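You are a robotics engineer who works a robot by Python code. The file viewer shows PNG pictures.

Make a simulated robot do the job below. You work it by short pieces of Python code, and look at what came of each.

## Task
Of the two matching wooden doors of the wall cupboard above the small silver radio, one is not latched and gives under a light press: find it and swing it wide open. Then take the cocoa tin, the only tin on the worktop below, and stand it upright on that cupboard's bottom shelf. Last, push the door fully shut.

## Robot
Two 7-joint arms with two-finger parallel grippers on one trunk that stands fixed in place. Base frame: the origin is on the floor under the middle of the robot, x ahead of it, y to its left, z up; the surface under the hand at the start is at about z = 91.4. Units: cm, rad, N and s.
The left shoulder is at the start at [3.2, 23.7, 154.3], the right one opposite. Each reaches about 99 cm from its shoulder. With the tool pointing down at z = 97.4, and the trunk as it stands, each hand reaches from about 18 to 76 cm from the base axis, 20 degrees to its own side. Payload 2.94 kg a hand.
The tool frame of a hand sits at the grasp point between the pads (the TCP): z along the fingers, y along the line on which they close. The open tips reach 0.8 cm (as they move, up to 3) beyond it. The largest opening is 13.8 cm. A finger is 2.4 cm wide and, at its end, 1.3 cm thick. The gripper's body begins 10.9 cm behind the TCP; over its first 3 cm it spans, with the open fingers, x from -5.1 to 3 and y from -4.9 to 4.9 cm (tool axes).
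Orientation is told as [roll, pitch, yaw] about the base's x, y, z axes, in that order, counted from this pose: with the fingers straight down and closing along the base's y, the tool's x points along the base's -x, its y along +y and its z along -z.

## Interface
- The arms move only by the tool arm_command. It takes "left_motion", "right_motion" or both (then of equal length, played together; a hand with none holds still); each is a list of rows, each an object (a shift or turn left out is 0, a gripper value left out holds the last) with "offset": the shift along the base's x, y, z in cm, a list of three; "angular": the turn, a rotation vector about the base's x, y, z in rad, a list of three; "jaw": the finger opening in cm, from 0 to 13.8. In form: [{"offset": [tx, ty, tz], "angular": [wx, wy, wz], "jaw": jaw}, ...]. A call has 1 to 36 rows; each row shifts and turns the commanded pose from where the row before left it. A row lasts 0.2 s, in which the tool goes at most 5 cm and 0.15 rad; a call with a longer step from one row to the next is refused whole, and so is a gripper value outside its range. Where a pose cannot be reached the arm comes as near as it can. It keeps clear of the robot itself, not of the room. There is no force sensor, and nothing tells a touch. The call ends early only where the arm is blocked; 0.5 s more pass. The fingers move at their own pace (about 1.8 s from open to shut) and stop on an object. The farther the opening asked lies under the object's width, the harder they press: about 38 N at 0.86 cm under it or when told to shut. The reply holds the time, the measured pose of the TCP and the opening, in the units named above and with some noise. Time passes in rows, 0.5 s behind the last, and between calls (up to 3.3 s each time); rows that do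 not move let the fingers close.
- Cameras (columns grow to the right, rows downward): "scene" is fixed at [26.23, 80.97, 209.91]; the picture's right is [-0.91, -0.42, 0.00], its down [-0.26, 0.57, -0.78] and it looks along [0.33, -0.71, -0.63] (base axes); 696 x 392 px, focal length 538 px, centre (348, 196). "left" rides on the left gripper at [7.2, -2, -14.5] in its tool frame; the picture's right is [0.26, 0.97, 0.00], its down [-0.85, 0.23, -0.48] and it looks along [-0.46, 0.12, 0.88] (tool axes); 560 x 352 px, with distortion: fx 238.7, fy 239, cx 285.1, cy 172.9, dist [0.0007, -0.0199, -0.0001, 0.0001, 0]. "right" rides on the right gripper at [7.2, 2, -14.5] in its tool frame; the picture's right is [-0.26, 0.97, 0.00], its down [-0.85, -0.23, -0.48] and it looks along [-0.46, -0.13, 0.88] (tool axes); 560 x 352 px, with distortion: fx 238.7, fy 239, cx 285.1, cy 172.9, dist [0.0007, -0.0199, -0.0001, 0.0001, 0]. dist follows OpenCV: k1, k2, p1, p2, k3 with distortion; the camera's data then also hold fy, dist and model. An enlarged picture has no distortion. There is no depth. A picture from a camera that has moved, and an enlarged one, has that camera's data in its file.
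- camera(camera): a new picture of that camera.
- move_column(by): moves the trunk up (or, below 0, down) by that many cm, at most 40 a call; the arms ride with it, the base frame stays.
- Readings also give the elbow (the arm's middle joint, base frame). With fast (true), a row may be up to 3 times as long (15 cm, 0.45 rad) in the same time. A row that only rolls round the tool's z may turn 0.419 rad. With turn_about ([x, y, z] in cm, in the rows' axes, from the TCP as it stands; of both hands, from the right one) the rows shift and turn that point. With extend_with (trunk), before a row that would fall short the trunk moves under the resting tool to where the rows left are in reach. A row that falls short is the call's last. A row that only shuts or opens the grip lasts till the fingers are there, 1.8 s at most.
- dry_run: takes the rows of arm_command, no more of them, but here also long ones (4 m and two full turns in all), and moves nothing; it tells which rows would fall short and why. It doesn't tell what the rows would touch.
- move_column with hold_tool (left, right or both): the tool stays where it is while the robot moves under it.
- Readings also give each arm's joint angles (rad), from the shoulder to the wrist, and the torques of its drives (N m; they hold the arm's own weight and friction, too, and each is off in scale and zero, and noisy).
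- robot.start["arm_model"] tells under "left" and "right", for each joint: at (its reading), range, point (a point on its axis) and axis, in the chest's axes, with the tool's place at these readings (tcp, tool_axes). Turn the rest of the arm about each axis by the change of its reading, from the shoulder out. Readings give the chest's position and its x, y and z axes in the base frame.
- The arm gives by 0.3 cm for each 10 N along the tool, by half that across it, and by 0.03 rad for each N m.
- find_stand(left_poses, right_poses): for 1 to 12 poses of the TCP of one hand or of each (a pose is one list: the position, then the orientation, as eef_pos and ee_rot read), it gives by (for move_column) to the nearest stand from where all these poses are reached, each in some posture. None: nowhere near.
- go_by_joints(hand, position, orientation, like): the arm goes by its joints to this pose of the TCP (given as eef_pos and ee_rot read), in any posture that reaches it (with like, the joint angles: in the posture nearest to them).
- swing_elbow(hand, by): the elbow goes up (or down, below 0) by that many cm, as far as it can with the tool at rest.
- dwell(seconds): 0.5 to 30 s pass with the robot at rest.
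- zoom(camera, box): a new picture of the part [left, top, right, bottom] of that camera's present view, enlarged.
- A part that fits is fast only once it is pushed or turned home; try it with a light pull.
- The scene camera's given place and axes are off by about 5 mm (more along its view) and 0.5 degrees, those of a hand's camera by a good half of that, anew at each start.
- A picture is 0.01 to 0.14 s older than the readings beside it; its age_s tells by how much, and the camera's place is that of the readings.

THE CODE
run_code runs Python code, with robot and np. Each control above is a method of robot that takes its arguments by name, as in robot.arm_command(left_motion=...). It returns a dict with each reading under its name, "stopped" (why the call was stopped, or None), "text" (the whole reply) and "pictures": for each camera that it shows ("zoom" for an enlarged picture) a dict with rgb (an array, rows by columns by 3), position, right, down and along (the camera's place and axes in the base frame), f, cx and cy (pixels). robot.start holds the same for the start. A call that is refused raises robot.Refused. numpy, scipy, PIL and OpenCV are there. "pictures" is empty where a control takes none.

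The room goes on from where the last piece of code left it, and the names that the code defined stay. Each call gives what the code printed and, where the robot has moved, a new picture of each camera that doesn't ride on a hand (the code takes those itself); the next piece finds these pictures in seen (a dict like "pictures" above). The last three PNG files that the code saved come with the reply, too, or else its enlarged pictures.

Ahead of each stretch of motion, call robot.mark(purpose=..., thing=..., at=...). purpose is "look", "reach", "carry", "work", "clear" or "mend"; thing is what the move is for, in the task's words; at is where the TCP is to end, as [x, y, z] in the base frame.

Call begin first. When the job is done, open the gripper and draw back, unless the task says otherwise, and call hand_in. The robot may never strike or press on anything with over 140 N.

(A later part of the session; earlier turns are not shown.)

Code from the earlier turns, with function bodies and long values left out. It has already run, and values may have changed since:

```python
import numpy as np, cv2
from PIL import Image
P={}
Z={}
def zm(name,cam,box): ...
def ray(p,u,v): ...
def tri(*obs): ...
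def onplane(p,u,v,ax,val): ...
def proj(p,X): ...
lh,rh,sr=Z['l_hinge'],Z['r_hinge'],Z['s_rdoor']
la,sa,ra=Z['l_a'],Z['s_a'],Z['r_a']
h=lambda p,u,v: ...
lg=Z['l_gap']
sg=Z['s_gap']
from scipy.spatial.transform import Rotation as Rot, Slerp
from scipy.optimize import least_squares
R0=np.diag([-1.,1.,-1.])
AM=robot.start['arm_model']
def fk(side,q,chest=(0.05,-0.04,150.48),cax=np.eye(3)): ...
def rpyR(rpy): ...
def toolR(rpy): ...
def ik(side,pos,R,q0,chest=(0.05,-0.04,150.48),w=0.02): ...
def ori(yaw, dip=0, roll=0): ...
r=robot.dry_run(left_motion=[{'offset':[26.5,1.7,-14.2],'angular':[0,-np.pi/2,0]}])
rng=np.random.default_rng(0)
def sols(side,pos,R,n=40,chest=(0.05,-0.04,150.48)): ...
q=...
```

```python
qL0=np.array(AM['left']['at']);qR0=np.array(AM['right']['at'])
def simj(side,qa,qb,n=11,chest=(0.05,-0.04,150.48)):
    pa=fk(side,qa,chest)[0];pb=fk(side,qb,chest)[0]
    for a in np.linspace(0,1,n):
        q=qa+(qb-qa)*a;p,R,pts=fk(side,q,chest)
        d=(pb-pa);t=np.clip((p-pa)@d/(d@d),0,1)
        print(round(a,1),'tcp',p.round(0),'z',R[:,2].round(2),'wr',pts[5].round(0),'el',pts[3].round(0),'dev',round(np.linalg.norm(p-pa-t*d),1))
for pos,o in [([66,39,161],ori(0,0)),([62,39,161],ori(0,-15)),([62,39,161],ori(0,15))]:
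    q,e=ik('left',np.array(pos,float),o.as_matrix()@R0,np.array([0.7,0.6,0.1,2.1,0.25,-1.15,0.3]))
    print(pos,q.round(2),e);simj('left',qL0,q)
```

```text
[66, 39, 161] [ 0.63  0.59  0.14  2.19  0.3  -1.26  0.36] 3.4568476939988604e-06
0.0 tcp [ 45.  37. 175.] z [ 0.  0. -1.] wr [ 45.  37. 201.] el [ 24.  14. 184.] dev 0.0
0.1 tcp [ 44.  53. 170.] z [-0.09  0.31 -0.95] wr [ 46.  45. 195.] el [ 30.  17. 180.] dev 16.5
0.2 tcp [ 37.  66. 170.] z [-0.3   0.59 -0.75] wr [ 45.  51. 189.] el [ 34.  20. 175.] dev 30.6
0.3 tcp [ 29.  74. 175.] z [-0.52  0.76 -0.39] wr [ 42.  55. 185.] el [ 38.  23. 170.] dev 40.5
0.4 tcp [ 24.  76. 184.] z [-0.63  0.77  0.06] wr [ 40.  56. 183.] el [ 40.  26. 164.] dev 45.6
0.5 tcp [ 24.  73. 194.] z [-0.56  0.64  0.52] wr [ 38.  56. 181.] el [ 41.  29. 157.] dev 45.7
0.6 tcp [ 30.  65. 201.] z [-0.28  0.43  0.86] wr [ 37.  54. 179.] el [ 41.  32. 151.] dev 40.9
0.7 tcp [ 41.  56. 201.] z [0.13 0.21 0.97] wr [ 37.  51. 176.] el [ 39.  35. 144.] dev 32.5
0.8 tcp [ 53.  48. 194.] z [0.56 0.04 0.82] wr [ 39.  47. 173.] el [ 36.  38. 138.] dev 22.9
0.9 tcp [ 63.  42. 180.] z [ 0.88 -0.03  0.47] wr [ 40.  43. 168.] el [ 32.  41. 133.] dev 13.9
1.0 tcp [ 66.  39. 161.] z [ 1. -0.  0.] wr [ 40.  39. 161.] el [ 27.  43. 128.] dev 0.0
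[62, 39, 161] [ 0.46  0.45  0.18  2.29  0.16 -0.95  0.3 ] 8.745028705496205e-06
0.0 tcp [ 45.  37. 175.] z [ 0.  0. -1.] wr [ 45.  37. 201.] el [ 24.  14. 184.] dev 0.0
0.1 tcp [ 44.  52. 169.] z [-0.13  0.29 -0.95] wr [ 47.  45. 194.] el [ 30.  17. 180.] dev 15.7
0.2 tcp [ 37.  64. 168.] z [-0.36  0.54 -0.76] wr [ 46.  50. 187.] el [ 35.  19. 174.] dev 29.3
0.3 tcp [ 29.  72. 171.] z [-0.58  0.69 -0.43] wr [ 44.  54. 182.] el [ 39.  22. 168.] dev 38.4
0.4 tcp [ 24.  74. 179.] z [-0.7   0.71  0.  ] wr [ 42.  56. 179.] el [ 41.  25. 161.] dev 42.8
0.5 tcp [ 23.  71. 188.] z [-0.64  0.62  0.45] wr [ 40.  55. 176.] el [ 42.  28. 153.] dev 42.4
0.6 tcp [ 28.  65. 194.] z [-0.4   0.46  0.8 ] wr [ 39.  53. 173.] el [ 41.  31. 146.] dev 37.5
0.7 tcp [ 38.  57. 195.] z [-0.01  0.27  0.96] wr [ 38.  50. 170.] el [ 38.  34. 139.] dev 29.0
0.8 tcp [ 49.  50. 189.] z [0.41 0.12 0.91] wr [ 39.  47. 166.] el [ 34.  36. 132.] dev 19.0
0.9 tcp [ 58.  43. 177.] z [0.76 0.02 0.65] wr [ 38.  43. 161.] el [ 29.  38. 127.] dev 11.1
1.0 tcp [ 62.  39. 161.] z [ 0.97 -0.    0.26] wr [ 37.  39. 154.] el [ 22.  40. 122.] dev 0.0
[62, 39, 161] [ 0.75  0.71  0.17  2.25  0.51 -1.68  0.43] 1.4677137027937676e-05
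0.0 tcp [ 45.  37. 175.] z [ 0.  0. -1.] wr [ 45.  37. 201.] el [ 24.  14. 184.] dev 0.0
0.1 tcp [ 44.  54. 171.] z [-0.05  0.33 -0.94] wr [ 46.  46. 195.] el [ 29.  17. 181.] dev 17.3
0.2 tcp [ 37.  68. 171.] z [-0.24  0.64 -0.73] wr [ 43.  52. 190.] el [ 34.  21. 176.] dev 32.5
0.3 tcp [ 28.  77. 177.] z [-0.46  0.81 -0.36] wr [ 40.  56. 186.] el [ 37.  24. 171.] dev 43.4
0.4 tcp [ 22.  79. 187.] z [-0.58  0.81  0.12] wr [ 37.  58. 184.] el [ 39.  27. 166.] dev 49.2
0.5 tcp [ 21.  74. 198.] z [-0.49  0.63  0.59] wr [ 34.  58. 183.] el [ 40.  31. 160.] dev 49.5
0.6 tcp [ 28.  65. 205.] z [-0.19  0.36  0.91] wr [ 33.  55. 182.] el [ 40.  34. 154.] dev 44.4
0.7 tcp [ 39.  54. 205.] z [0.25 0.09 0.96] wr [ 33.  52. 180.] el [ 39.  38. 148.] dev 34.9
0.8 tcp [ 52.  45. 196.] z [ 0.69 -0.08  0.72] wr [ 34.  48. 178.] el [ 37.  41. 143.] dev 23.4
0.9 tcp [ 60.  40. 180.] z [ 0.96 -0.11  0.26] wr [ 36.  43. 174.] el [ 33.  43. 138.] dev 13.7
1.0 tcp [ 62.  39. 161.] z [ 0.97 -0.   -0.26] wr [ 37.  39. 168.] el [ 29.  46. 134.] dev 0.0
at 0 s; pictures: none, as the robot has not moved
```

```python
from scipy.optimize import minimize
def fkfast(side):
    m=AM[side];A=np.array(m['axis']);A/=np.linalg.norm(A,axis=1)[:,None];Pp=np.array(m['point']);at=np.array(m['at'])
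    K=[np.array([[0,-a[2],a[1]],[a[2],0,-a[0]],[-a[1],a[0],0]]) for a in A];K2=[k@k for k in K]
    tcp=np.array(m['tcp']);TA=np.array(m['tool_axes']).T
    def f(Q,chest=np.array([0.05,-0.04,150.48])):
        Q=np.atleast_2d(Q);n=len(Q);R=np.tile(np.eye(3),(n,1,1));t=np.zeros((n,3));pts=[]
        for i in range(7):
            pts.append(R@Pp[i]+t);d=Q[:,i]-at[i]
            Ri=np.eye(3)+np.sin(d)[:,None,None]*K[i]+(1-np.cos(d))[:,None,None]*K2[i]
            t=np.einsum('nij,nj->ni',R,Pp[i]-Ri@Pp[i])+t;R=R@Ri
        return R@tcp+t+chest,R@TA,np.stack(pts,1)+chest
    return f
FK={s_:fkfast(s_) for s_ in ('left','right')}
def hop(side,qa,qb,n=21):
    Q=qa+np.linspace(0,1,n)[:,None]*(qb-qa);p,R,pts=FK[side](Q)
    d=p[-1]-p[0];t=np.clip((p-p[0])@d/(d@d),0,1);dev=np.linalg.norm(p-p[0]-t[:,None]*d,axis=1).max()
    L=np.linalg.norm(np.diff(p,axis=0),axis=1).sum();sink=min(p[0,2],p[-1,2])-p[:,2].min()
    return dev,L,sink,p,R,pts
goal=np.array([70,38.7,151.2]);Rg=ori(0).as_matrix()@R0
rg=np.array(AM['left']['range'])
res=[]
def cost(q):
    dev,L,sink,p,R,pts=hop('left',qL0,q)
    ang=Rot.from_matrix(R[-1]@Rg.T).magnitude()
    return L+np.linalg.norm(p[-1]-goal)+15*ang+5*max(0,dev-17)**2+5*max(0,sink-3)**2+5*max(0,p[:,0].max()-66)**2+300*max(0,q[5]+0.35)**2+30*max(0,abs(q[4])-0.9)**2+3*np.abs(q-qL0).max()
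for k in range(8):
    q0=np.array([0.7,0.5,0.3,2,0.2,-0.7,0.3])+rng.normal(0,0.6,7)
    s_=minimize(cost,np.clip(q0,rg[:,0]+.15,rg[:,1]-.15),bounds=list(zip(rg[:,0]+.15,rg[:,1]-.15)))
    dev,L,sink,p,R,pts=hop('left',qL0,s_.x);res.append(s_.x)
    print(round(s_.fun),s_.x.round(2),round(dev,1),round(L),p[-1].round(0),R[-1][:,2].round(2),R[-1][:,0].round(2),pts[-1,3].round(0))
```

```text
339 [ 0.39 -0.25 -0.62  1.77  0.7   0.11 -0.77] 20.7 125 [ 58. -19. 149.] [ 0.57 -0.49  0.66] [ 0.54 -0.38 -0.75] [ 17.  13. 118.]
70 [ 2.43 -0.25  2.42  2.04  0.22 -0.34 -2.09] 10.3 37 [ 66.  44. 157.] [ 0.69  0.72 -0.04] [ 0.08 -0.14 -0.99] [ 27.  -0. 171.]
70 [ 2.43 -0.25  2.42  2.04  0.22 -0.34 -2.09] 10.3 37 [ 66.  44. 157.] [ 0.69  0.72 -0.04] [ 0.08 -0.14 -0.99] [ 27.  -0. 171.]
70 [ 2.43 -0.25  2.42  2.04  0.22 -0.34 -2.09] 10.3 37 [ 66.  44. 157.] [ 0.69  0.72 -0.04] [ 0.08 -0.14 -0.99] [ 27.  -0. 171.]
70 [ 2.43 -0.25  2.42  2.04  0.22 -0.34 -2.09] 10.3 37 [ 66.  44. 157.] [ 0.69  0.72 -0.04] [ 0.08 -0.14 -0.99] [ 27.  -0. 171.]
70 [ 2.43 -0.25  2.42  2.04  0.22 -0.34 -2.09] 10.3 37 [ 66.  44. 157.] [ 0.69  0.72 -0.04] [ 0.08 -0.14 -0.99] [ 27.  -0. 171.]
331 [ 0.65 -0.25 -0.35  1.79  0.91  0.15 -0.99] 20.8 108 [ 63. -10. 164.] [ 0.52 -0.28  0.81] [ 0.72 -0.36 -0.59] [ 25.  12. 123.]
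70 [ 2.43 -0.25  2.42  2.04  0.22 -0.34 -2.09] 10.3 37 [ 66.  44. 157.] [ 0.69  0.72 -0.04] [ 0.08 -0.14 -0.99] [ 27.  -0. 171.]
at 0 s; pictures: none, as the robot has not moved
```

```python
def cost(q):
    dev,L,sink,p,R,pts=hop('left',qL0,q)
    ang=Rot.from_matrix(R[-1]@Rg.T).magnitude()
    return L+np.linalg.norm(p[-1]-goal)+15*ang+5*max(0,dev-17)**2+5*max(0,sink-3)**2+5*max(0,p[:,0].max()-66)**2+300*max(0,q[5]+0.35)**2+30*max(0,abs(q[4])-1.2)**2+3*np.abs(q-qL0).max()+max(0,pts[-1,3,2]-140)**2+max(0,10-pts[:,3,1].min())**2
for k in range(8):
    q0=np.array([1.2,0.2,1.0,2,0.2,-0.7,0.3])+rng.normal(0,0.6,7)
    s_=minimize(cost,np.clip(q0,rg[:,0]+.15,rg[:,1]-.15),bounds=list(zip(rg[:,0]+.15,rg[:,1]-.15)))
    dev,L,sink,p,R,pts=hop('left',qL0,s_.x);res.append(s_.x)
    print(round(s_.fun),s_.x.round(2),round(dev,1),round(L),p[-1].round(0),R[-1][:,2].round(2),R[-1][:,0].round(2),pts[-1,3].round(0))
print('two hops')
pre=np.array([66,38.7,151.2])
def cost2(x):
    qm,qe=x[:7],x[7:]
    c=0
    for a,b in ((qL0,qm),(qm,qe)):
        dev,L,sink,p,R,pts=hop('left',a,b)
        c+=L+5*max(0,dev-16)**2+5*max(0,sink-3)**2+5*max(0,p[:,0].max()-68)**2+8*np.abs(b-a).max()+max(0,10-pts[:,3,1].min())**2
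    c+=10*np.sum((p[-1]-pre)**2)+3000*np.sum((R[-1]-Rg)**2)+max(0,pts[-1,3,2]-135)**2
    return c
B=list(zip(rg[:,0]+.1,rg[:,1]-.1))*2
for k in range(4):
    qe=np.array([0.6,0.4,0.3,2.1,0.2,-1.3,0.1]);qm=(qL0+qe)/2+rng.normal(0,0.4,7)
    s_=minimize(cost2,np.clip(np.r_[qm,qe],[b[0] for b in B],[b[1] for b in B]),bounds=B)
    qm,qe=s_.x[:7],s_.x[7:]
    print(round(s_.fun),qm.round(2),qe.round(2))
    for a,b in ((qL0,qm),(qm,qe)):
        dev,L,sink,p,R,pts=hop('left',a,b);print('   ',round(dev,1),round(L),p[-1].round(0),R[-1][:,2].round(2),R[-1][:,0].round(2),pts[-1,3].round(0))
```

```text
331 [ 0.64 -0.25 -0.36  1.79  0.93  0.15 -1.  ] 20.8 109 [ 63. -10. 164.] [ 0.52 -0.28  0.81] [ 0.72 -0.36 -0.59] [ 25.  12. 123.]
93 [ 1.37 -0.25  1.78  1.98  1.03 -1.14 -1.52] 17.0 56 [ 66.  52. 153.] [0.72 0.31 0.63] [ 0.67 -0.05 -0.74] [ 37.  10. 140.]
93 [ 1.37 -0.25  1.78  1.98  1.03 -1.14 -1.52] 17.0 56 [ 66.  52. 153.] [0.72 0.31 0.63] [ 0.67 -0.05 -0.74] [ 37.  10. 140.]
93 [ 1.37 -0.25  1.78  1.98  1.03 -1.14 -1.52] 17.0 56 [ 66.  52. 153.] [0.72 0.31 0.63] [ 0.67 -0.05 -0.74] [ 37.  10. 140.]
331 [ 0.64 -0.25 -0.36  1.79  0.93  0.15 -1.  ] 20.8 109 [ 63. -10. 164.] [ 0.52 -0.29  0.81] [ 0.72 -0.36 -0.59] [ 25.  12. 123.]
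93 [ 1.37 -0.25  1.78  1.98  1.03 -1.14 -1.52] 17.0 56 [ 66.  52. 153.] [0.72 0.31 0.63] [ 0.67 -0.05 -0.74] [ 37.  10. 140.]
331 [ 0.65 -0.25 -0.35  1.79  0.91  0.15 -0.94] 20.8 108 [ 63. -10. 164.] [ 0.52 -0.28  0.81] [ 0.7  -0.4  -0.59] [ 25.  12. 123.]
93 [ 1.37 -0.25  1.78  1.98  1.03 -1.14 -1.52] 17.0 56 [ 66.  52. 153.] [0.72 0.31 0.63] [ 0.67 -0.05 -0.74] [ 37.  10. 140.]
two hops
96 [ 1.61 -0.19  1.56  1.34 -0.2   1.04  1.55] [ 0.94 -0.27  0.82  2.22  0.13 -1.4  -0.67]
    7.1 31 [ 55.  57. 163.] [-0.31  0.85  0.43] [ 0.13 -0.42  0.9 ] [ 39.  10. 149.]
    10.4 37 [ 66.  39. 151.] [1. 0. 0.] [ 0.  0. -1.] [ 31.  12. 129.]
99 [ 1.11 -0.3   0.89  1.79  0.67  0.55  0.76] [ 0.89 -0.24  0.76  2.22  0.15 -1.39 -0.62]
    11.9 39 [ 59.  54. 163.] [0.06 0.87 0.49] [ 0.26 -0.49  0.84] [ 34.  10. 134.]
    10.2 32 [ 66.  39. 151.] [1. 0. 0.] [ 0.  0. -1.] [ 31.  14. 128.]
96 [ 1.26 -0.28  1.14  1.53 -0.02  0.7   1.39] [ 0.68 -0.06  0.51  2.22  0.19 -1.3  -0.34]
    12.8 39 [ 59.  54. 163.] [-0.01  0.78  0.62] [ 0.25 -0.6   0.76] [ 36.  10. 138.]
    7.1 30 [ 66.  39. 151.] [1. 0. 0.] [ 0. -0. -1.] [ 28.  21. 123.]
95 [ 1.35 -0.26  1.22  1.49 -0.02  0.78  0.86] [ 0.72 -0.1   0.56  2.22  0.18 -1.32 -0.4 ]
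    10.9 36 [ 58.  55. 164.] [-0.11  0.81  0.57] [ 0.68 -0.36  0.64] [ 37.  10. 141.]
    8.0 32 [ 66.  39. 151.] [1. 0. 0.] [ 0.  0. -1.] [ 29.  19. 124.]
at 0 s; pictures: none, as the robot has not moved
```

```python
def cost(q):
    dev,L,sink,p,R,pts=hop('left',qL0,q)
    ang=Rot.from_matrix(R[-1]@Rg.T).magnitude()
    return L+np.linalg.norm(p[-1]-goal)+15*ang+5*max(0,dev-DEV)**2+5*max(0,sink-3)**2+5*max(0,p[:,0].max()-64)**2+300*max(0,q[5]+0.35)**2+30*max(0,abs(q[4])-1.4)**2+3*np.abs(q-qL0).max()+max(0,pts[-1,3,2]-138)**2+2*max(0,EY-pts[:,3,1].min())**2
cands=[]
for DEV,EY in ((17,12),(17,14),(15,12)):
    s_=minimize(cost,np.array([1.37,-0.2,1.78,1.98,1.03,-1.14,-1.52]),bounds=list(zip(rg[:,0]+.15,rg[:,1]-.15)))
    dev,L,sink,p,R,pts=hop('left',qL0,s_.x);cands.append(s_.x)
    print(round(s_.fun),s_.x.round(2),round(dev,1),round(L),p[-1].round(0),R[-1][:,2].round(2),R[-1][:,0].round(2),pts[-1,3].round(0))
simj('left',qL0,cands[0])
```

```text
96 [ 1.3  -0.23  1.72  2.01  1.06 -1.14 -1.44] 17.0 56 [ 64.  54. 153.] [0.71 0.29 0.64] [ 0.68 -0.05 -0.73] [ 37.  12. 138.]
99 [ 1.29 -0.17  1.73  1.97  1.07 -1.2  -1.42] 17.0 58 [ 64.  55. 153.] [0.71 0.26 0.65] [ 0.69 -0.06 -0.72] [ 37.  14. 138.]
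96 [ 1.3  -0.23  1.71  1.98  1.1  -1.05 -1.48] 15.0 55 [ 64.  55. 154.] [0.67 0.36 0.65] [ 0.71 -0.03 -0.71] [ 37.  12. 138.]
0.0 tcp [ 45.  37. 175.] z [ 0.  0. -1.] wr [ 45.  37. 201.] el [ 24.  14. 184.] dev 0.0
0.1 tcp [ 51.  45. 170.] z [ 0.03  0.26 -0.97] wr [ 50.  38. 195.] el [ 28.  14. 181.] dev 2.7
0.2 tcp [ 54.  52. 166.] z [ 0.04  0.5  -0.86] wr [ 53.  39. 188.] el [ 32.  13. 177.] dev 6.3
0.3 tcp [ 57.  59. 163.] z [ 0.05  0.72 -0.7 ] wr [ 55.  40. 181.] el [ 34.  13. 172.] dev 10.2
0.4 tcp [ 58.  64. 162.] z [ 0.07  0.88 -0.47] wr [ 57.  41. 174.] el [ 37.  12. 168.] dev 13.7
0.5 tcp [ 60.  67. 161.] z [ 0.11  0.97 -0.22] wr [ 57.  43. 167.] el [ 38.  12. 163.] dev 16.1
0.6 tcp [ 61.  69. 161.] z [0.18 0.98 0.05] wr [ 56.  44. 160.] el [ 39.  12. 158.] dev 17.0
0.7 tcp [ 62.  68. 161.] z [0.29 0.91 0.29] wr [ 55.  44. 153.] el [ 40.  12. 153.] dev 16.0
0.8 tcp [ 63.  65. 160.] z [0.43 0.76 0.48] wr [ 52.  45. 147.] el [ 39.  12. 148.] dev 12.8
0.9 tcp [ 64.  60. 157.] z [0.57 0.55 0.61] wr [ 49.  46. 142.] el [ 38.  12. 143.] dev 7.4
1.0 tcp [ 64.  54. 153.] z [0.71 0.29 0.64] wr [ 46.  46. 137.] el [ 37.  12. 138.] dev 0.0
at 0 s; pictures: none, as the robot has not moved
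```

```python
S=dict(robot.start)
def upd(r,show=True):
    global S
    S=dict(S);S.update({k:v for k,v in r.items() if k!='pictures'})
    if show:
        print('stopped',r['stopped'],'t',r.get('time'))
        for sd in ('left','right'):
            print(sd,r[sd+'_eef_pos'],r[sd+'_ee_rot'],r[sd+'_opening'],'q',r[sd+'_joint angles'],'el',r[sd+'_elbow'])
        print('chest',r.get('chest position'))
    return r
qh=cands[2];p,R,_=fk('left',qh)
rpy=Rot.from_matrix(R@R0).as_euler('xyz');print(p,rpy)
robot.mark(purpose='reach',thing='left cupboard door',at=[73,38.7,151.2])
try:
    r=upd(robot.go_by_joints(hand='left',position=p.round(2).tolist(),orientation=rpy.round(4).tolist(),like=qh.round(3).tolist()))
    print(r['text'])
    c=robot.camera(camera='left')['pictures']['left'];P['l1']=c
    Image.fromarray(c['rgb']).resize((1120,704),Image.LANCZOS).save('l1.png')
except robot.Refused as e: print('refused',e)
```

```text
[ 63.8558566   55.26669416 153.96944001] [-2.74536957 -0.78463298  3.09922898]
refused it found no way there; nothing moved
at 0 s; pictures: scene
```

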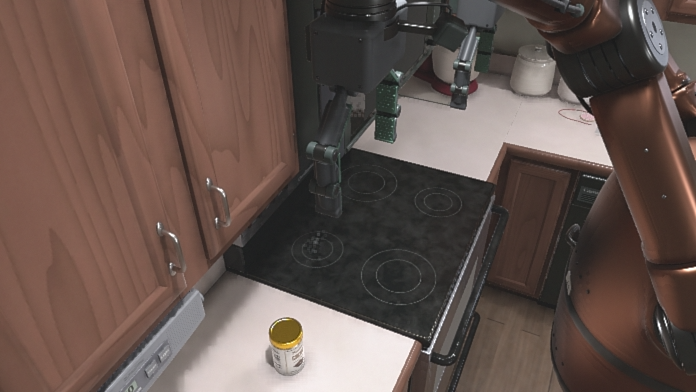

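```python
def cur(side):
    return np.array(S[side+'_eef_pos'],float),rpyR(S[side+'_ee_rot'])
def rows_from(poses,start):
    p0,r0=start;rows=[]
    for ps in poses:
        p,r=np.array(ps[0],float),ps[1]
        row={'offset':(p-p0).round(4).tolist(),'angular':(r*r0.inv()).as_rotvec().round(5).tolist()}
        if len(ps)>2 and ps[2] is not None: row['jaw']=float(ps[2])
        rows.append(row);p0,r0=p,r
    return rows
def dry(side,poses,**k):
    r=robot.dry_run(**{side+'_motion':rows_from(poses,cur(side))},**k);return r['text']
Q=qL0+np.linspace(0,1,11)[1:,None]*(qh-qL0);p,R,_=FK['left'](Q)
path=[(p[i],Rot.from_matrix(R[i]@R0)) for i in range(10)]
tail=[([72,38.7,151.2],ori(0))]
print(dry('left',path+tail))
for yaw,dip in ((0,0),(0,20),(0,35),(20,0),(-20,20),(30,20)):
    print(yaw,dip,dry('left',[([72,38.7,151.2],ori(yaw,dip))]))
```

```text
every row is in reach
0 0 left hand would fall short: row 1 (row 1: joint 3, 5 at its end (1 is at the shoulder); short by 3.6 cm and 0.157 rad; another posture of the arm reaches the last pose; with extend_with the robot looks for a place from which the rows are in reach)
0 20 every row is in reach
0 35 every row is in reach
20 0 left hand would fall short: row 1 (row 1: joint 2, 5 at its end (1 is at the shoulder); short by 5.4 cm and 0.244 rad; another posture of the arm reaches the last pose; with extend_with the robot looks for a place from which the rows are in reach)
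-20 20 every row is in reach
30 20 every row is in reach
at 0 s; pictures: scene
```

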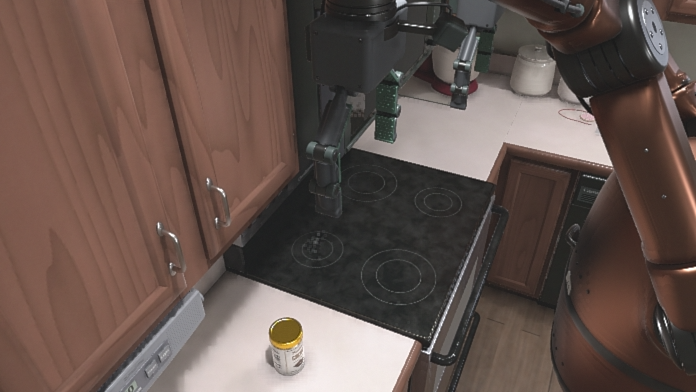

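```python
HL=np.array([77.5,67.2]);HR=np.array([77.5,-1.6])
def rot2(v,a):
    a=np.radians(a);return np.array([np.cos(a)*v[0]-np.sin(a)*v[1],np.sin(a)*v[0]+np.cos(a)*v[1]])
def doorL(a,yaw,z=151.2):
    b=HL+rot2(np.array([74.6,38.7])-HL,-a);t=b-rot2([1.6,0],yaw);return ([t[0],t[1],z],ori(yaw))
restL=[doorL(a,-a*0.5) for a in (0,25,50,75,95)]+[([42,70,150],ori(-48)),([42,55,135],ori(-30,10)),([60,18,104],ori(-12,20)),([73,14.9,99],ori(-12,20)),([66,30,125],ori(0,15)),([68,46,151],ori(15,10)),([87,51,149],ori(15,10))]
restR=[([74,38.7,151.2],ori(0)),([62,38,150],ori(0)),([60,18,104],ori(-12,20)),([73,14.9,99],ori(-12,20)),([66,16,125],ori(-5,15)),([68,16,151],ori(-5,15)),([87,14,149],ori(-5,15))]
print(dry('left',path+tail+restL));print(dry('left',path+tail+restR))
for yaw,dip,pos in ((45,0,[62,50,162]),(55,0,[62,53,162]),(65,0,[61,56,162]),(50,-20,[62,52,162]),(60,-20,[61,55,163]),(40,-30,[62,50,163])):
    pre_=[(pos,ori(yaw,dip))]+tail
    print(yaw,dip,'\n  ',dry('left',pre_+restL)[:300],'\n  ',dry('left',pre_+restR)[:300])
```

```text
left hand would fall short: row 21, 22, 23 (row 21: joint 5 at its end (1 is at the shoulder); short by 12.8 cm and 0.105 rad; another posture of the arm reaches the last pose; with extend_with the robot looks for a place from which the rows are in reach)
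every row is in reach
45 0 
   left hand would fall short: row 1, 2, 3, 4, 5, 6, 7, 8, 9, 10, 11, 12, 13, 14 (row 1: joint 2, 5 at its end (1 is at the shoulder); short by 1.3 cm and 0.105 rad; another posture of the arm reaches the last pose; with extend_with the robot looks for a place from which the rows are in reach) 
   left hand would fall short: row 1, 2, 3, 4, 5, 6, 7, 8, 9 (row 1: joint 2, 5 at its end (1 is at the shoulder); short by 1.3 cm and 0.105 rad; another posture of the arm reaches the last pose; with extend_with the robot looks for a place from which the rows are in reach)
55 0 
   left hand would fall short: row 1, 2, 3, 4, 5, 6, 7, 8, 9, 10, 11, 12, 13, 14 (row 1: joint 2, 5 at its end (1 is at the shoulder); short by 0.6 cm and 0.052 rad; another posture of the arm reaches the last pose; with extend_with the robot looks for a place from which the rows are in reach) 
   left hand would fall short: row 1, 2, 3, 4, 5, 6, 7, 8, 9 (row 1: joint 2, 5 at its end (1 is at the shoulder); short by 0.6 cm and 0.052 rad; another posture of the arm reaches the last pose; with extend_with the robot looks for a place from which the rows are in reach)
65 0 
   left hand would fall short: row 2, 3, 4, 5, 6, 7, 8, 9, 10, 11, 12, 13, 14 (row 2: joint 2, 5 at its end (1 is at the shoulder); short by 20.7 cm and 1.012 rad; another posture of the arm reaches the last pose; with extend_with the robot looks for a place from which the rows are in reach) 
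   left hand would fall short: row 2, 3, 4, 5, 6, 7, 8, 9 (row 2: joint 2, 5 at its end (1 is at the shoulder); short by 20.7 cm and 1.012 rad; another posture of the arm reaches the last pose; with extend_with the robot looks for a place from which the rows are in reach)
50 -20 
   left hand would fall short: row 1, 2, 3, 4, 5, 6, 7, 8, 9, 10, 11, 12, 13, 14 (row 1: joint 2, 5 at its end (1 is at the shoulder); short by 5.9 cm and 0.471 rad; another posture of the arm reaches the last pose; with extend_with the robot looks for a place from which the rows are in reach) 
   left hand would fall short: row 1, 2, 3, 4, 5, 6, 7, 8, 9 (row 1: joint 2, 5 at its end (1 is at the shoulder); short by 5.9 cm and 0.471 rad; another posture of the arm reaches the last pose; with extend_with the robot looks for a place from which the rows are in reach)
60 -20 
   left hand would fall short: row 1, 2, 3, 4, 5, 6, 7, 8, 9, 10, 11, 12, 13, 14 (row 1: joint 2, 5 at its end (1 is at the shoulder); short by 5.8 cm and 0.471 rad; another posture of the arm reaches the last pose; with extend_with the robot looks for a place from which the rows are in reach) 
   left hand would fall short: row 1, 2, 3, 4, 5, 6, 7, 8, 9 (row 1: joint 2, 5 at its end (1 is at the shoulder); short by 5.8 cm and 0.471 rad; another posture of the arm reaches the last pose; with extend_with the robot looks for a place from which the rows are in reach)
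40 -30 
   left hand would fall short: row 1, 2, 3, 4, 5, 6, 7, 8, 9, 10, 11, 12, 13, 14 (row 1: joint 5 at its end (1 is at the shoulder); short by 5.8 cm and 0.524 rad; another posture of the arm reaches the last pose; with extend_with the robot looks for a place from which the rows are in reach) 
   left hand would fall short: row 1, 2, 3, 4, 5, 6, 7, 8, 9 (row 1: joint 5 at its end (1 is at the shoulder); short by 5.8 cm and 0.524 rad; another posture of the arm reaches the last pose; with extend_with the robot looks for a place from which the rows are in reach)
at 0 s; pictures: scene
```

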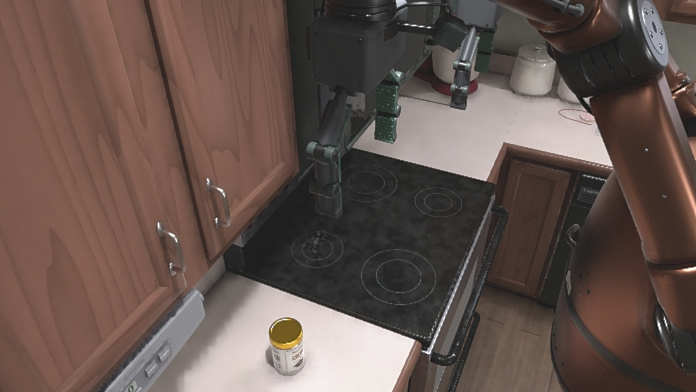

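```python
def doorL(a,yaw,dip=0,z=151.2):
    b=HL+rot2(np.array([74.6,38.7])-HL,-a);t=b-rot2([1.6,0],yaw);return ([t[0],t[1],z],ori(yaw,dip))
def doorR(a,yaw,dip=0,z=151.2):
    b=HR+rot2(np.array([74.6,26.7])-HR,a);t=b-rot2([1.6,0],yaw);return ([t[0],t[1],z],ori(yaw,dip))
for dip in (20,30):
  for k in (0.3,0.5):
    A=[([70,38.7,152],ori(0,dip))]+[doorL(a,-a*k,dip) for a in (0,25,50,75,95)]
    Bp=[([42,70,153],ori(-95*k,dip)),([42,55,145],ori(-25,dip)),([60,18,106],ori(-12,dip)),([73,14.9,99],ori(-12,dip)),([66,30,125],ori(0,dip)),([68,46,151],ori(15,dip)),([87,51,149],ori(15,dip))]
    print('L',dip,k,dry('left',A+Bp)[:250])
  A=[([74,38.7,152],ori(0,dip)),([62,38,152],ori(0,dip)),([60,18,106],ori(-12,dip)),([73,14.9,99],ori(-12,dip)),([66,16,125],ori(-5,dip)),([68,16,151],ori(-5,dip)),([87,14,149],ori(-5,dip))]
  print('R-left',dip,dry('left',A)[:250])
for dip in (0,15,25):
  for y0 in (0,20):
    A=[([70,26,152],ori(y0,dip))]+[doorR(a,y0+a*(50-y0)/95,dip) for a in (0,25,50,75,95)]
    print('R-right',dip,y0,dry('right',A)[:250])
```

```text
L 20 0.3 left hand would fall short: row 9, 10, 11, 12 (row 9: joint 3, 6 at its end (1 is at the shoulder); short by 38.8 cm and 0.157 rad; another posture of the arm reaches the last pose; with extend_with the robot looks for a place from which the rows are
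L 20 0.5 left hand would fall short: row 6, 9, 10, 11, 12, 13 (row 6: joint 3, 6 at its end (1 is at the shoulder); short by 1.3 cm and 0.035 rad; another posture of the arm reaches the last pose; with extend_with the robot looks for a place from which the ro
R-left 20 left hand would fall short: row 3, 4, 5, 6, 7 (row 3: joint 3, 5 at its end (1 is at the shoulder); short by 41.0 cm and 0.175 rad; another posture of the arm reaches the last pose; with extend_with the robot looks for a place from which the rows are
L 30 0.3 left hand would fall short: row 9, 10, 11, 12 (row 9: joint 3, 5 at its end (1 is at the shoulder); short by 26.0 cm and 0.105 rad; another posture of the arm reaches the last pose; with extend_with the robot looks for a place from which the rows are
L 30 0.5 left hand would fall short: row 9, 10, 11, 12 (row 9: joint 3, 5 at its end (1 is at the shoulder); short by 26.0 cm and 0.105 rad; another posture of the arm reaches the last pose; with extend_with the robot looks for a place from which the rows are
R-left 30 left hand would fall short: row 3, 4, 5, 6, 7 (row 3: joint 2, 3, 5 at its end (1 is at the shoulder); short by 30.7 cm and 0.14 rad; another posture of the arm reaches the last pose; with extend_with the robot looks for a place from which the rows a
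R-right 0 0 right hand would fall short: row 5, 6 (row 5: joint 5 at its end (1 is at the shoulder); short by 7.0 cm and 0.122 rad; another posture of the arm reaches the last pose; with extend_with the robot looks for a place from which the rows are in reach)
R-right 0 20 right hand would fall short: row 4, 5, 6 (row 4: joint 1, 5 at its end (1 is at the shoulder); short by 2.0 cm and 0.035 rad; another posture of the arm reaches the last pose; with extend_with the robot looks for a place from which the rows are in re
R-right 15 0 every row is in reach
R-right 15 20 every row is in reach
R-right 25 0 every row is in reach
R-right 25 20 every row is in reach
at 0 s; pictures: scene
```

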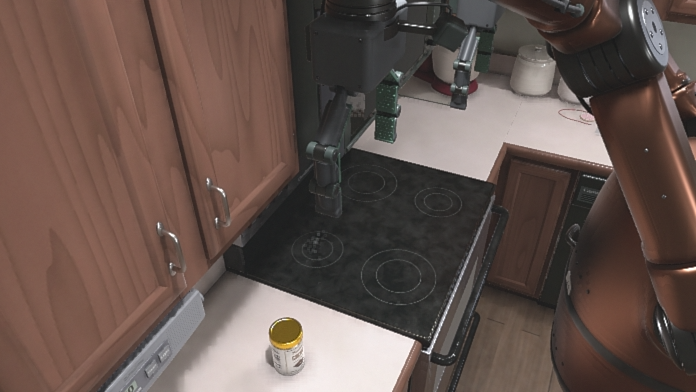

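```python
def ydr(r):
    M=(r*Rot.from_euler('y',90,degrees=True)).as_euler('ZYX',degrees=True);return M.round(0)
for ps in path: print(ps[0].round(0),ydr(ps[1]))
from scipy.interpolate import CubicSpline
from scipy.spatial.transform import RotationSpline
def smooth(start,wps,vmax=4.0,wmax=0.135,jaw=None,ease=True,nmin=2):
    # spline through the waypoints, resampled to rows within the limits
    Pp=np.array([start[0]]+[w[0] for w in wps],float);Rs=Rot.concatenate([start[1]]+[w[1] for w in wps])
    seg=[max(np.linalg.norm(Pp[i+1]-Pp[i])/vmax,(Rs[i+1]*Rs[i].inv()).magnitude()/wmax,1e-3) for i in range(len(wps))]
    t=np.r_[0,np.cumsum(seg)]
    if len(wps)>1:
        cs=CubicSpline(t,Pp,bc_type='natural');rs=RotationSpline(t,Rs)
    else:
        cs=lambda u:Pp[0]+np.outer(u/t[-1],Pp[1]-Pp[0]);rs=Slerp(t,Rs)
    u=np.linspace(0,t[-1],600);u[-1]=t[-1];pp=cs(u);rr=rs(u)
    ds=np.maximum(np.linalg.norm(np.diff(pp,axis=0),axis=1)/vmax,(rr[1:]*rr[:-1].inv()).magnitude()/wmax)+1e-9
    sgm=np.r_[0,np.cumsum(ds)];tot=sgm[-1]
    n=max(nmin,int(np.ceil(tot+(1.0 if ease else 0))))
    w=np.ones(n)
    if ease and n>=3: w[0]=0.5;w[-1]=0.5
    cum=np.cumsum(w)/w.sum()*tot
    uu=np.clip(np.interp(cum,sgm,u),0,t[-1]);pp=cs(uu);rr=rs(uu)
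    out=[[pp[i],rr[i],None] for i in range(n)]
    if jaw is not None:
        for i in range(n): out[i][2]=jaw(i/(n-1)) if callable(jaw) else jaw
    return out
def plen(poses,start): return np.linalg.norm(np.diff(np.array([start[0]]+[p[0] for p in poses]),axis=0),axis=1).sum()
st0=cur('left');test=[([60,18,104],ori(-12,20)),([73,14.9,99],ori(-12,20))]
for ym in (66,60,54,48):
  for yaw in (80,70,60):
    for up in (-35,-20):
      w=[([59,ym,160],ori(yaw,15,-15)),([64,(ym+39)/2+3,155],ori(yaw*0.5,up,-5)),([70,38.7,151.2],ori(0))]
      ps=smooth(st0,w,wmax=0.145)
      if len(ps)>34: print('long');continue
      print(ym,yaw,up,len(ps),round(plen(ps,st0)),dry('left',ps+test)[:130])
```

```text
[ 51.  44. 170.] [ 83.  76. 101.]
[ 54.  52. 166.] [ 85.  61. 122.]
[ 57.  58. 163.] [ 86.  45. 143.]
[ 59.  63. 161.] [ 85.  30. 165.]
[ 60.  67. 161.] [  84.   15. -172.]
[ 61.  69. 160.] [  80.   -0. -148.]
[ 62.  68. 160.] [  74.  -14. -122.]
[ 63.  66. 159.] [ 64. -27. -92.]
[ 64.  61. 157.] [ 49. -36. -59.]
[ 64.  55. 154.] [ 28. -41. -21.]
66 80 -35 30 67 left hand would fall short: row 12, 13, 14, 15, 16, 17, 18, 22, 23, 24, 25, 26, 27, 28, 29, 30, 31, 32 (row 12: joint 7 at its end
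66 80 -20 28 67 left hand would fall short: row 12, 13, 14, 15, 16, 17, 22, 23, 24, 25, 26, 27, 28, 29, 30 (row 12: joint 7 at its end (1 is at th
66 70 -35 29 67 left hand would fall short: row 20, 21, 22, 23, 24, 25, 26, 27, 28, 29, 30, 31 (row 20: joint 5, 7 at its end (1 is at the shoulde
66 70 -20 26 67 left hand would fall short: row 20, 21, 22, 23, 24, 25, 26, 27, 28 (row 20: joint 5, 7 at its end (1 is at the shoulder); short by
66 60 -35 27 67 left hand would fall short: row 18, 19, 20, 21, 22, 23, 24, 25, 26, 27, 28, 29 (row 18: joint 5, 7 at its end (1 is at the shoulde
66 60 -20 25 68 left hand would fall short: row 18, 19, 20, 21, 22, 23, 24, 25, 26, 27 (row 18: joint 5, 7 at its end (1 is at the shoulder); shor
60 80 -35 30 57 left hand would fall short: row 12, 13, 14, 15, 16, 17, 18, 19, 20, 23, 24, 25, 26, 27, 28, 29, 30, 31, 32 (row 12: joint 7 at its
60 80 -20 28 57 left hand would fall short: row 12, 13, 14, 15, 16, 17, 18, 19, 22, 23, 24, 25, 26, 27, 28, 29, 30 (row 12: joint 7 at its end (1 
60 70 -35 29 57 left hand would fall short: row 13, 14, 21, 22, 23, 24, 25, 26, 27, 28, 29, 30, 31 (row 13: joint 7 at its end (1 is at the should
60 70 -20 26 57 left hand would fall short: row 13, 14, 20, 21, 22, 23, 24, 25, 26, 27, 28 (row 13: joint 7 at its end (1 is at the shoulder); sho
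60 60 -35 27 57 left hand would fall short: row 19, 20, 21, 22, 23, 24, 25, 26, 27, 28, 29 (row 19: joint 5, 7 at its end (1 is at the shoulder); 
60 60 -20 25 57 left hand would fall short: row 18, 19, 20, 21, 22, 23, 24, 25, 26, 27 (row 18: joint 5, 7 at its end (1 is at the shoulder); shor
54 80 -35 30 48 left hand would fall short: row 12, 13, 14, 15, 16, 17, 18, 19, 20, 21, 23, 24, 25, 26, 27, 28, 29, 30, 31, 32 (row 12: joint 7 at
54 80 -20 28 48 left hand would fall short: row 12, 13, 14, 15, 16, 17, 18, 19, 20, 23, 24, 25, 26, 27, 28, 29, 30 (row 12: joint 7 at its end (1 
54 70 -35 29 48 left hand would fall short: row 13, 14, 15, 16, 17, 18, 22, 23, 24, 25, 26, 27, 28, 29, 30, 31 (row 13: joint 7 at its end (1 is a
54 70 -20 26 48 left hand would fall short: row 12, 13, 14, 15, 16, 21, 22, 23, 24, 25, 26, 27, 28 (row 12: joint 7 at its end (1 is at the should
54 60 -35 27 48 left hand would fall short: row 16, 17, 18, 19, 20, 21, 22, 23, 24, 25, 26, 27, 28, 29 (row 16: joint 2, 5 at its end (1 is at the
54 60 -20 25 48 left hand would fall short: row 16, 17, 18, 19, 20, 21, 22, 23, 24, 25, 26, 27 (row 16: joint 2, 5 at its end (1 is at the shoulde
48 80 -35 30 41 left hand would fall short: row 12, 13, 14, 15, 16, 17, 18, 19, 20, 21, 22, 23, 24, 25, 26, 27, 28, 29, 30, 31, 32 (row 12: joint 
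48 80 -20 28 41 left hand would fall short: row 12, 13, 14, 15, 16, 17, 18, 19, 20, 21, 23, 24, 25, 26, 27, 28, 29, 30 (row 12: joint 7 at its end
48 70 -35 29 41 left hand would fall short: row 12, 13, 14, 15, 16, 17, 18, 19, 20, 21, 22, 23, 24, 25, 26, 27, 28, 29, 30, 31 (row 12: joint 7 at
48 70 -20 26 41 left hand would fall short: row 12, 13, 14, 15, 16, 17, 18, 19, 20, 21, 22, 23, 24, 25, 26, 27, 28 (row 12: joint 7 at its end (1 
48 60 -35 27 41 left hand would fall short: row 15, 16, 17, 18, 19, 20, 21, 22, 23, 24, 25, 26, 27, 28, 29 (row 15: joint 2, 5 at its end (1 is at
48 60 -20 25 41 left hand would fall short: row 15, 16, 17, 18, 19, 20, 21, 22, 23, 24, 25, 26, 27 (row 15: joint 2 at its end (1 is at the should
at 0 s; pictures: scene
```

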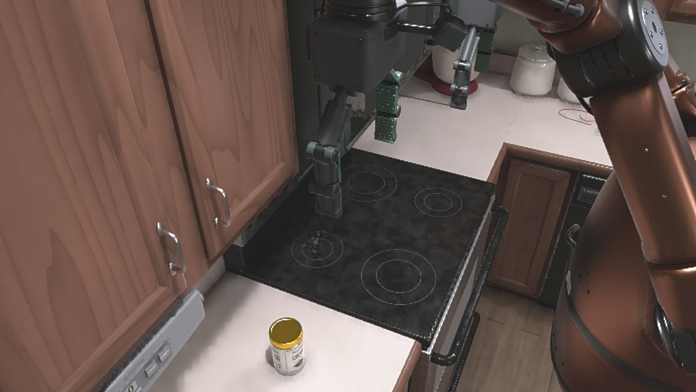

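```python
def doorL(a,yaw,dip=0,roll=0,z=151.2):
    b=HL+rot2(np.array([74.6,38.7])-HL,-a);t=b-rot2([1.6,0],yaw);return ([t[0],t[1],z],ori(yaw,dip,roll))
def RL(roll,d=0,k=0.45): return [doorL(a,-a*k,d,roll) for a in (0,25,50,75,95)]+[([42,70,150],ori(-95*k,d,roll)),([42,55,135],ori(-30,10,roll)),([60,18,106],ori(-12,25,roll)),([73,14.9,99],ori(-12,25,roll)),([66,30,125],ori(0,20,roll)),([68,46,151],ori(15,10,roll)),([87,51,149],ori(15,10,roll))]
def RR(roll,d=0): return [([74,38.7,151.2],ori(0,d,roll)),([62,38,150],ori(0,d,roll)),([60,18,106],ori(-12,25,roll)),([73,14.9,99],ori(-12,25,roll)),([66,16,125],ori(-5,20,roll)),([68,16,151],ori(-5,10,roll)),([87,14,149],ori(-5,10,roll))]
for ym,yaw,up in ((62,80,-10),(55,80,-10),(55,65,-20),(48,70,-20),(48,45,0),(42,20,10)):
    w=[([58,ym,162],ori(yaw,25,160)),([64,(ym+39)/2+3,156],ori(yaw*0.55,up,180)),([70,38.7,151.2],ori(0,0,180))]
    print(ym,yaw,up,'\n  L',dry('left',w+RL(180))[:200],'\n  R',dry('left',w+RR(180))[:200])
for dip in (20,30):
    A=[([70,26,152],ori(15,dip))]+[doorR(a,15+a*30/95,dip) for a in (0,25,50,75,95)]+[([42,-9,153],ori(45,dip)),([44,0,130],ori(30,dip)),([62,9,106],ori(28,dip+5)),([73,14.3,99],ori(28,dip+5)),([66,12,125],ori(20,dip)),([68,11,151],ori(15,dip)),([87,15,149],ori(15,dip))]
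    print('right only',dip,dry('right',A)[:300])
print(robot.find_stand(left_poses=[[73,14.9,99]+ori(-12,25).as_euler('xyz').tolist()])['text'])
```

```text
62 80 -10 
  L left hand would fall short: row 11, 12, 13, 14, 15 (row 11: the arm would meet the robot's body; short by 3.4 cm and 0.035 rad; another posture of the arm reaches the last pose; with extend_with the r 
  R left hand would fall short: row 6, 7, 8, 9, 10 (row 6: joint 2, 3 at its end (1 is at the shoulder); short by 13.1 cm and 0.14 rad; another posture of the arm reaches the last pose; with extend_with t
55 80 -10 
  L left hand would fall short: row 8, 9, 11, 12 (row 8: joint 3, 6 at its end (1 is at the shoulder); short by 4.4 cm and 0.07 rad; another posture of the arm reaches the last pose; with extend_with the  
  R left hand would fall short: row 6, 7, 8, 9, 10 (row 6: joint 2, 3 at its end (1 is at the shoulder); short by 13.1 cm and 0.14 rad; another posture of the arm reaches the last pose; with extend_with t
55 65 -20 
  L left hand would fall short: row 8, 9, 11, 12 (row 8: joint 3, 6 at its end (1 is at the shoulder); short by 4.4 cm and 0.07 rad; another posture of the arm reaches the last pose; with extend_with the  
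  R left hand would fall short: row 6, 7, 8, 9, 10 (row 6: joint 2, 3 at its end (1 is at the shoulder); short by 13.1 cm and 0.14 rad; another posture of the arm reaches the last pose; with extend_with t
48 70 -20 
  L left hand would fall short: row 8, 9, 11, 12 (row 8: joint 3, 6 at its end (1 is at the shoulder); short by 4.3 cm and 0.07 rad; another posture of the arm reaches the last pose; with extend_with the  
  R left hand would fall short: row 6, 7, 8, 9, 10 (row 6: joint 2, 3 at its end (1 is at the shoulder); short by 12.2 cm and 0.122 rad; another posture of the arm reaches the last pose; with extend_with 
48 45 0 
  L left hand would fall short: row 1, 2, 3, 4, 5, 8, 9, 11, 12 (row 1: joint 3 at its end (1 is at the shoulder); short by 1.3 cm and 0.122 rad; another posture of the arm reaches the last pose; with ext 
  R left hand would fall short: row 1, 2, 3, 4, 5, 6, 7, 8, 9, 10 (row 1: joint 3 at its end (1 is at the shoulder); short by 1.3 cm and 0.122 rad; another posture of the arm reaches the last pose; with e
42 20 10 
  L left hand would fall short: row 3, 4, 5, 8, 9, 11, 12, 13, 14, 15 (row 3: joint 3, 5 at its end (1 is at the shoulder); short by 9.4 cm and 0.262 rad; another posture of the arm reaches the last pose; 
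  R left hand would fall short: row 3, 4, 5, 6, 7, 8, 9, 10 (row 3: joint 3, 5 at its end (1 is at the shoulder); short by 9.4 cm and 0.262 rad; another posture of the arm reaches the last pose; with exte
right only 20 right hand would fall short: row 8, 9, 10, 11, 12, 13 (row 8: joint 4 at its end (1 is at the shoulder); short by 24.4 cm and 0.262 rad; another posture of the arm reaches the last pose; with extend_with the robot looks for a place from which the rows are in reach)
right only 30 right hand would fall short: row 8, 9, 10 (row 8: joint 4 at its end (1 is at the shoulder); short by 15.2 cm and 0.157 rad; another posture of the arm reaches the last pose; with extend_with the robot looks for a place from which the rows are in reach)
by: -10.0
at 0 s; pictures: scene
```

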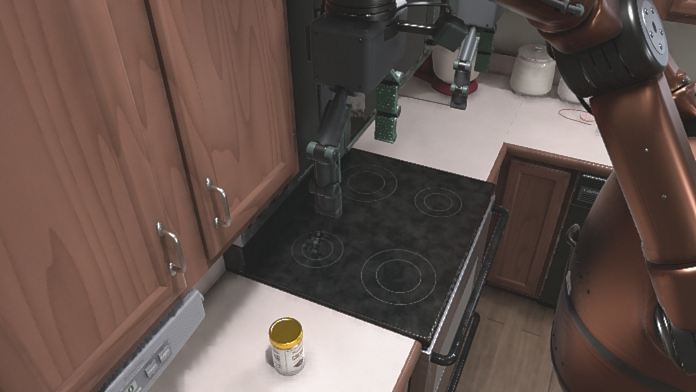

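```python
obs=np.array([[43,-3.8,z] for z in (168,176,184,192)]+[[36,-2,181]],float)
def clear(pts):
    a=np.linspace(0,1,5)[None,:,None]
    seg=np.concatenate([pts[:,1,None]*(1-a)+pts[:,3,None]*a,pts[:,3,None]*(1-a)+pts[:,5,None]*a],1)
    return np.linalg.norm(seg[:,:,None]-obs[None,None],axis=3).min((1,2))
dev,L,sink,p,R,pts=hop('left',qL0,qh);print('old',clear(pts).round(0))
def cost(q):
    dev,L,sink,p,R,pts=hop('left',qL0,q)
    ang=Rot.from_matrix(R[-1]@Rg.T).magnitude()
    return L+np.linalg.norm(p[-1]-goal)+15*ang+5*max(0,dev-DEV)**2+5*max(0,sink-3)**2+5*max(0,p[:,0].max()-64)**2+300*max(0,q[5]+0.35)**2+30*max(0,abs(q[4])-1.4)**2+3*np.abs(q-qL0).max()+max(0,pts[-1,3,2]-138)**2+5*max(0,CL-clear(pts)[2:].min())**2
cands=[]
for DEV,CL in ((17,17),(17,19),(17,20)):
    s_=minimize(cost,np.array([1.37,0.1,1.78,1.98,1.03,-1.14,-1.52]),bounds=list(zip(rg[:,0]+.15,rg[:,1]-.15)))
    dev,L,sink,p,R,pts=hop('left',qL0,s_.x);cands.append(s_.x)
    print(round(s_.fun),s_.x.round(2),round(dev,1),round(L),p[-1].round(0),R[-1][:,2].round(2),R[-1][:,0].round(2),pts[-1,3].round(0),clear(pts).min().round(1))
def cost2(x):
    qm,qe=x[:7],x[7:]
    c=0
    for a,b in ((qL0,qm),(qm,qe)):
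        dev,L,sink,p,R,pts=hop('left',a,b)
        c+=L+5*max(0,dev-13)**2+5*max(0,sink-2)**2+5*max(0,p[:,0].max()-66)**2+8*np.abs(b-a).max()+5*max(0,19.5-clear(pts)[2:].min())**2
    c+=10*np.sum((p[-1]-pre)**2)+3000*np.sum((R[-1]-Rg)**2)+max(0,30-pts[-1,3,1])**2
    return c
two=[]
for k in range(4):
    qe=np.array([0.6,0.4,0.3,2.1,0.2,-1.3,0.1]);qm=(qL0+qe)/2+rng.normal(0,0.4,7)
    s_=minimize(cost2,np.clip(np.r_[qm,qe],[b[0] for b in B],[b[1] for b in B]),bounds=B)
    qm,qe=s_.x[:7],s_.x[7:];two.append((qm,qe))
    print(round(s_.fun),qm.round(2),qe.round(2))
    for a,b in ((qL0,qm),(qm,qe)):
        dev,L,sink,p,R,pts=hop('left',a,b);print('   ',round(dev,1),round(L),p[-1].round(0),R[-1][:,2].round(2),R[-1][:,0].round(2),pts[-1,3].round(0),clear(pts).min().round(1))
```

```text
old [20. 19. 17. 17. 16. 16. 17. 18. 17. 17. 17. 18. 19. 21. 22. 24. 26. 28. 30. 32. 34.]
98 [ 1.3  -0.23  1.72  2.01  1.05 -1.14 -1.43] 17.0 57 [ 64.  54. 154.] [0.71 0.29 0.64] [ 0.68 -0.05 -0.73] [ 37.  12. 138.] 16.3
114 [ 1.23  0.08  1.74  1.78  1.07 -1.37 -1.34] 17.0 63 [ 64.  62. 154.] [0.74 0.14 0.66] [ 0.68 -0.09 -0.73] [ 39.  23. 138.] 18.1
123 [ 1.18  0.26  1.71  1.62  1.08 -1.44 -1.41] 17.0 67 [ 63.  67. 154.] [0.76 0.07 0.65] [ 0.65  0.   -0.76] [ 39.  30. 138.] 18.9
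129 [ 2.18  0.24  1.79  0.99 -0.15  1.14  1.17] [ 0.54  0.16  0.32  2.22  0.22 -1.2  -0.06]
    6.1 33 [ 51.  65. 183.] [-0.36  0.93 -0.03] [-0.1 -0.   1. ] [ 35.  18. 174.] 19.1
    10.5 67 [ 66.  39. 151.] [ 1. -0.  0.] [ 0.  0. -1.] [ 25.  30. 120.] 21.6
129 [ 2.18  0.24  1.79  0.99 -0.16  1.14  1.26] [ 0.54  0.16  0.32  2.22  0.22 -1.2  -0.06]
    6.1 33 [ 51.  65. 183.] [-0.36  0.93 -0.03] [-0.17 -0.04  0.98] [ 35.  18. 174.] 19.1
    10.4 66 [ 66.  39. 151.] [1. 0. 0.] [ 0. -0. -1.] [ 25.  30. 120.] 21.7
129 [ 2.18  0.24  1.79  1.   -0.16  1.14  1.46] [ 0.54  0.16  0.32  2.22  0.22 -1.2  -0.06]
    6.1 33 [ 51.  65. 183.] [-0.36  0.93 -0.03] [-0.36 -0.1   0.93] [ 35.  18. 174.] 19.1
    10.4 67 [ 66.  39. 151.] [ 1. -0.  0.] [ 0.  0. -1.] [ 25.  30. 120.] 21.5
128 [ 1.42  0.16  1.44  1.18 -0.44  0.86  0.89] [ 0.53  0.17  0.31  2.22  0.21 -1.2  -0.05]
    10.5 46 [ 54.  72. 169.] [-0.2   0.69  0.7 ] [ 0.91 -0.13  0.39] [ 41.  24. 147.] 18.5
    7.2 48 [ 66.  39. 151.] [1. 0. 0.] [ 0.  0. -1.] [ 25.  30. 120.] 34.9
at 0 s; pictures: none, as the robot has not moved
```

```python
robot.mark(purpose='reach',thing='left cupboard door',at=[73,38.7,151.2])
def gbj(side,q):
    p,R,_=fk(side,q,np.array(S['chest position']));rpy=Rot.from_matrix(R@R0).as_euler('xyz')
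    return upd(robot.go_by_joints(hand=side,position=p.round(2).tolist(),orientation=rpy.round(4).tolist(),like=np.round(q,3).tolist()))
def snap(cam,name,scale=2):
    c=robot.camera(camera=cam)['pictures'][cam];P[name]=c
    im=Image.fromarray(c['rgb']);im.resize((im.width*scale,im.height*scale),Image.LANCZOS).save(name+'.png');return c
for q in cands[1:]:
    try:
        r=gbj('left',q);snap('left','l1');break
    except robot.Refused as e: print('refused',e)
```

```text
refused it found no way there; nothing moved
refused it found no way there; nothing moved
at 0 s; pictures: scene
```

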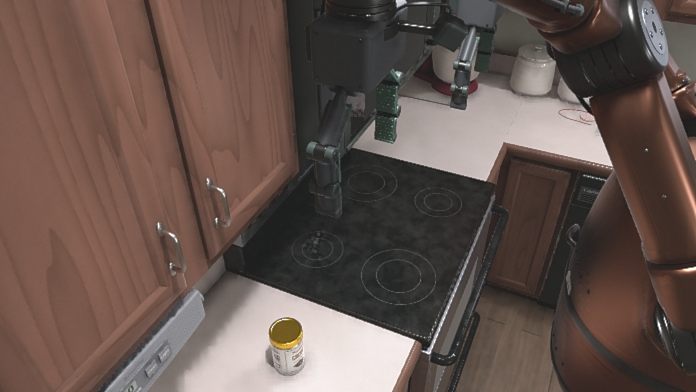

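```python
import time
def rlen(poses,start):
    rs=Rot.concatenate([start[1]]+[p[1] for p in poses]);return (rs[1:]*rs[:-1].inv()).magnitude().sum()
print(rlen(path+tail,st0),plen(path+tail,st0))
t0=time.time()
def RRs(): return [([74,38.7,151.2],ori(0)),([62,38,150],ori(0)),([60,18,106],ori(-12,20)),([73,14.9,99],ori(-12,20)),([66,16,125],ori(-5,20)),([68,16,151],ori(-5,10)),([87,14,149],ori(-5,10))]
def mkw(ky,kyaw,kup):
    w=[]
    for i in (1,3,5,7,9):
        p_=path[i][0].copy();y,d,ro=ydr(path[i][1])
        p_[1]=38.5+(p_[1]-38.5)*ky
        if d<0:d*=kup
        w.append((p_,ori(y*kyaw,d,ro-(1-kyaw)*y*(1 if i<2 else 0.5 if i<4 else 0))))
    return w+[([70,38.7,151.2],ori(0))]
for ky in (1,0.7,0.45,0.2):
  for kyaw,kup in ((1,1),(0.8,1),(1,0.5),(0.8,0.5)):
    w=mkw(ky,kyaw,kup)
    print(ky,kyaw,kup,round(rlen(w,st0),2),round(plen(w,st0)),dry('left',w+RRs())[:150])
print(time.time()-t0)
```

```text
5.6800937972045515 73.00747823396479
1 1 1 5.66 72 every row is in reach
1 0.8 1 5.9 72 every row is in reach
1 1 0.5 5.58 72 every row is in reach
1 0.8 0.5 5.75 72 every row is in reach
0.7 1 1 5.66 57 every row is in reach
0.7 0.8 1 5.9 57 every row is in reach
0.7 1 0.5 5.58 57 every row is in reach
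0.7 0.8 0.5 5.75 57 every row is in reach
0.45 1 1 5.66 46 left hand would fall short: row 9, 11, 12, 13 (row 9: the arm would meet the robot's body; short by 44.6 cm and 0.384 rad; another posture of the arm 
0.45 0.8 1 5.9 46 left hand would fall short: row 9, 10, 11, 12, 13 (row 9: joint 2, 3 at its end (1 is at the shoulder); short by 14.4 cm and 0.122 rad; another postur
0.45 1 0.5 5.58 46 left hand would fall short: row 4, 5, 6, 7, 8, 9, 10, 11, 12, 13 (row 4: the arm would meet the other arm; short by 0.6 cm and 0.192 rad; another post
0.45 0.8 0.5 5.75 46 left hand would fall short: row 9, 10, 11, 12, 13 (row 9: joint 2, 3 at its end (1 is at the shoulder); short by 14.6 cm and 0.122 rad; another postur
0.2 1 1 5.66 39 left hand would fall short: row 3, 4, 5, 6, 7, 8, 9, 10, 11, 12, 13 (row 3: the arm would meet the other arm; short by 1.1 cm and 0.367 rad; another p
0.2 0.8 1 5.9 39 left hand would fall short: row 4, 5, 6, 7, 8, 9, 10, 11, 12, 13 (row 4: the arm would meet the other arm; short by 2.4 cm and 1.065 rad; another post
0.2 1 0.5 5.58 39 left hand would fall short: row 3, 4, 5, 6, 7, 8, 9, 10, 11, 12, 13 (row 3: the arm would meet the other arm; short by 1.1 cm and 0.367 rad; another p
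0.2 0.8 0.5 5.75 39 left hand would fall short: row 4, 5, 6, 7, 8, 9, 10, 11, 12, 13 (row 4: the arm would meet the other arm; short by 2.4 cm and 1.012 rad; another post
46.512733459472656
at 0 s; pictures: scene
```

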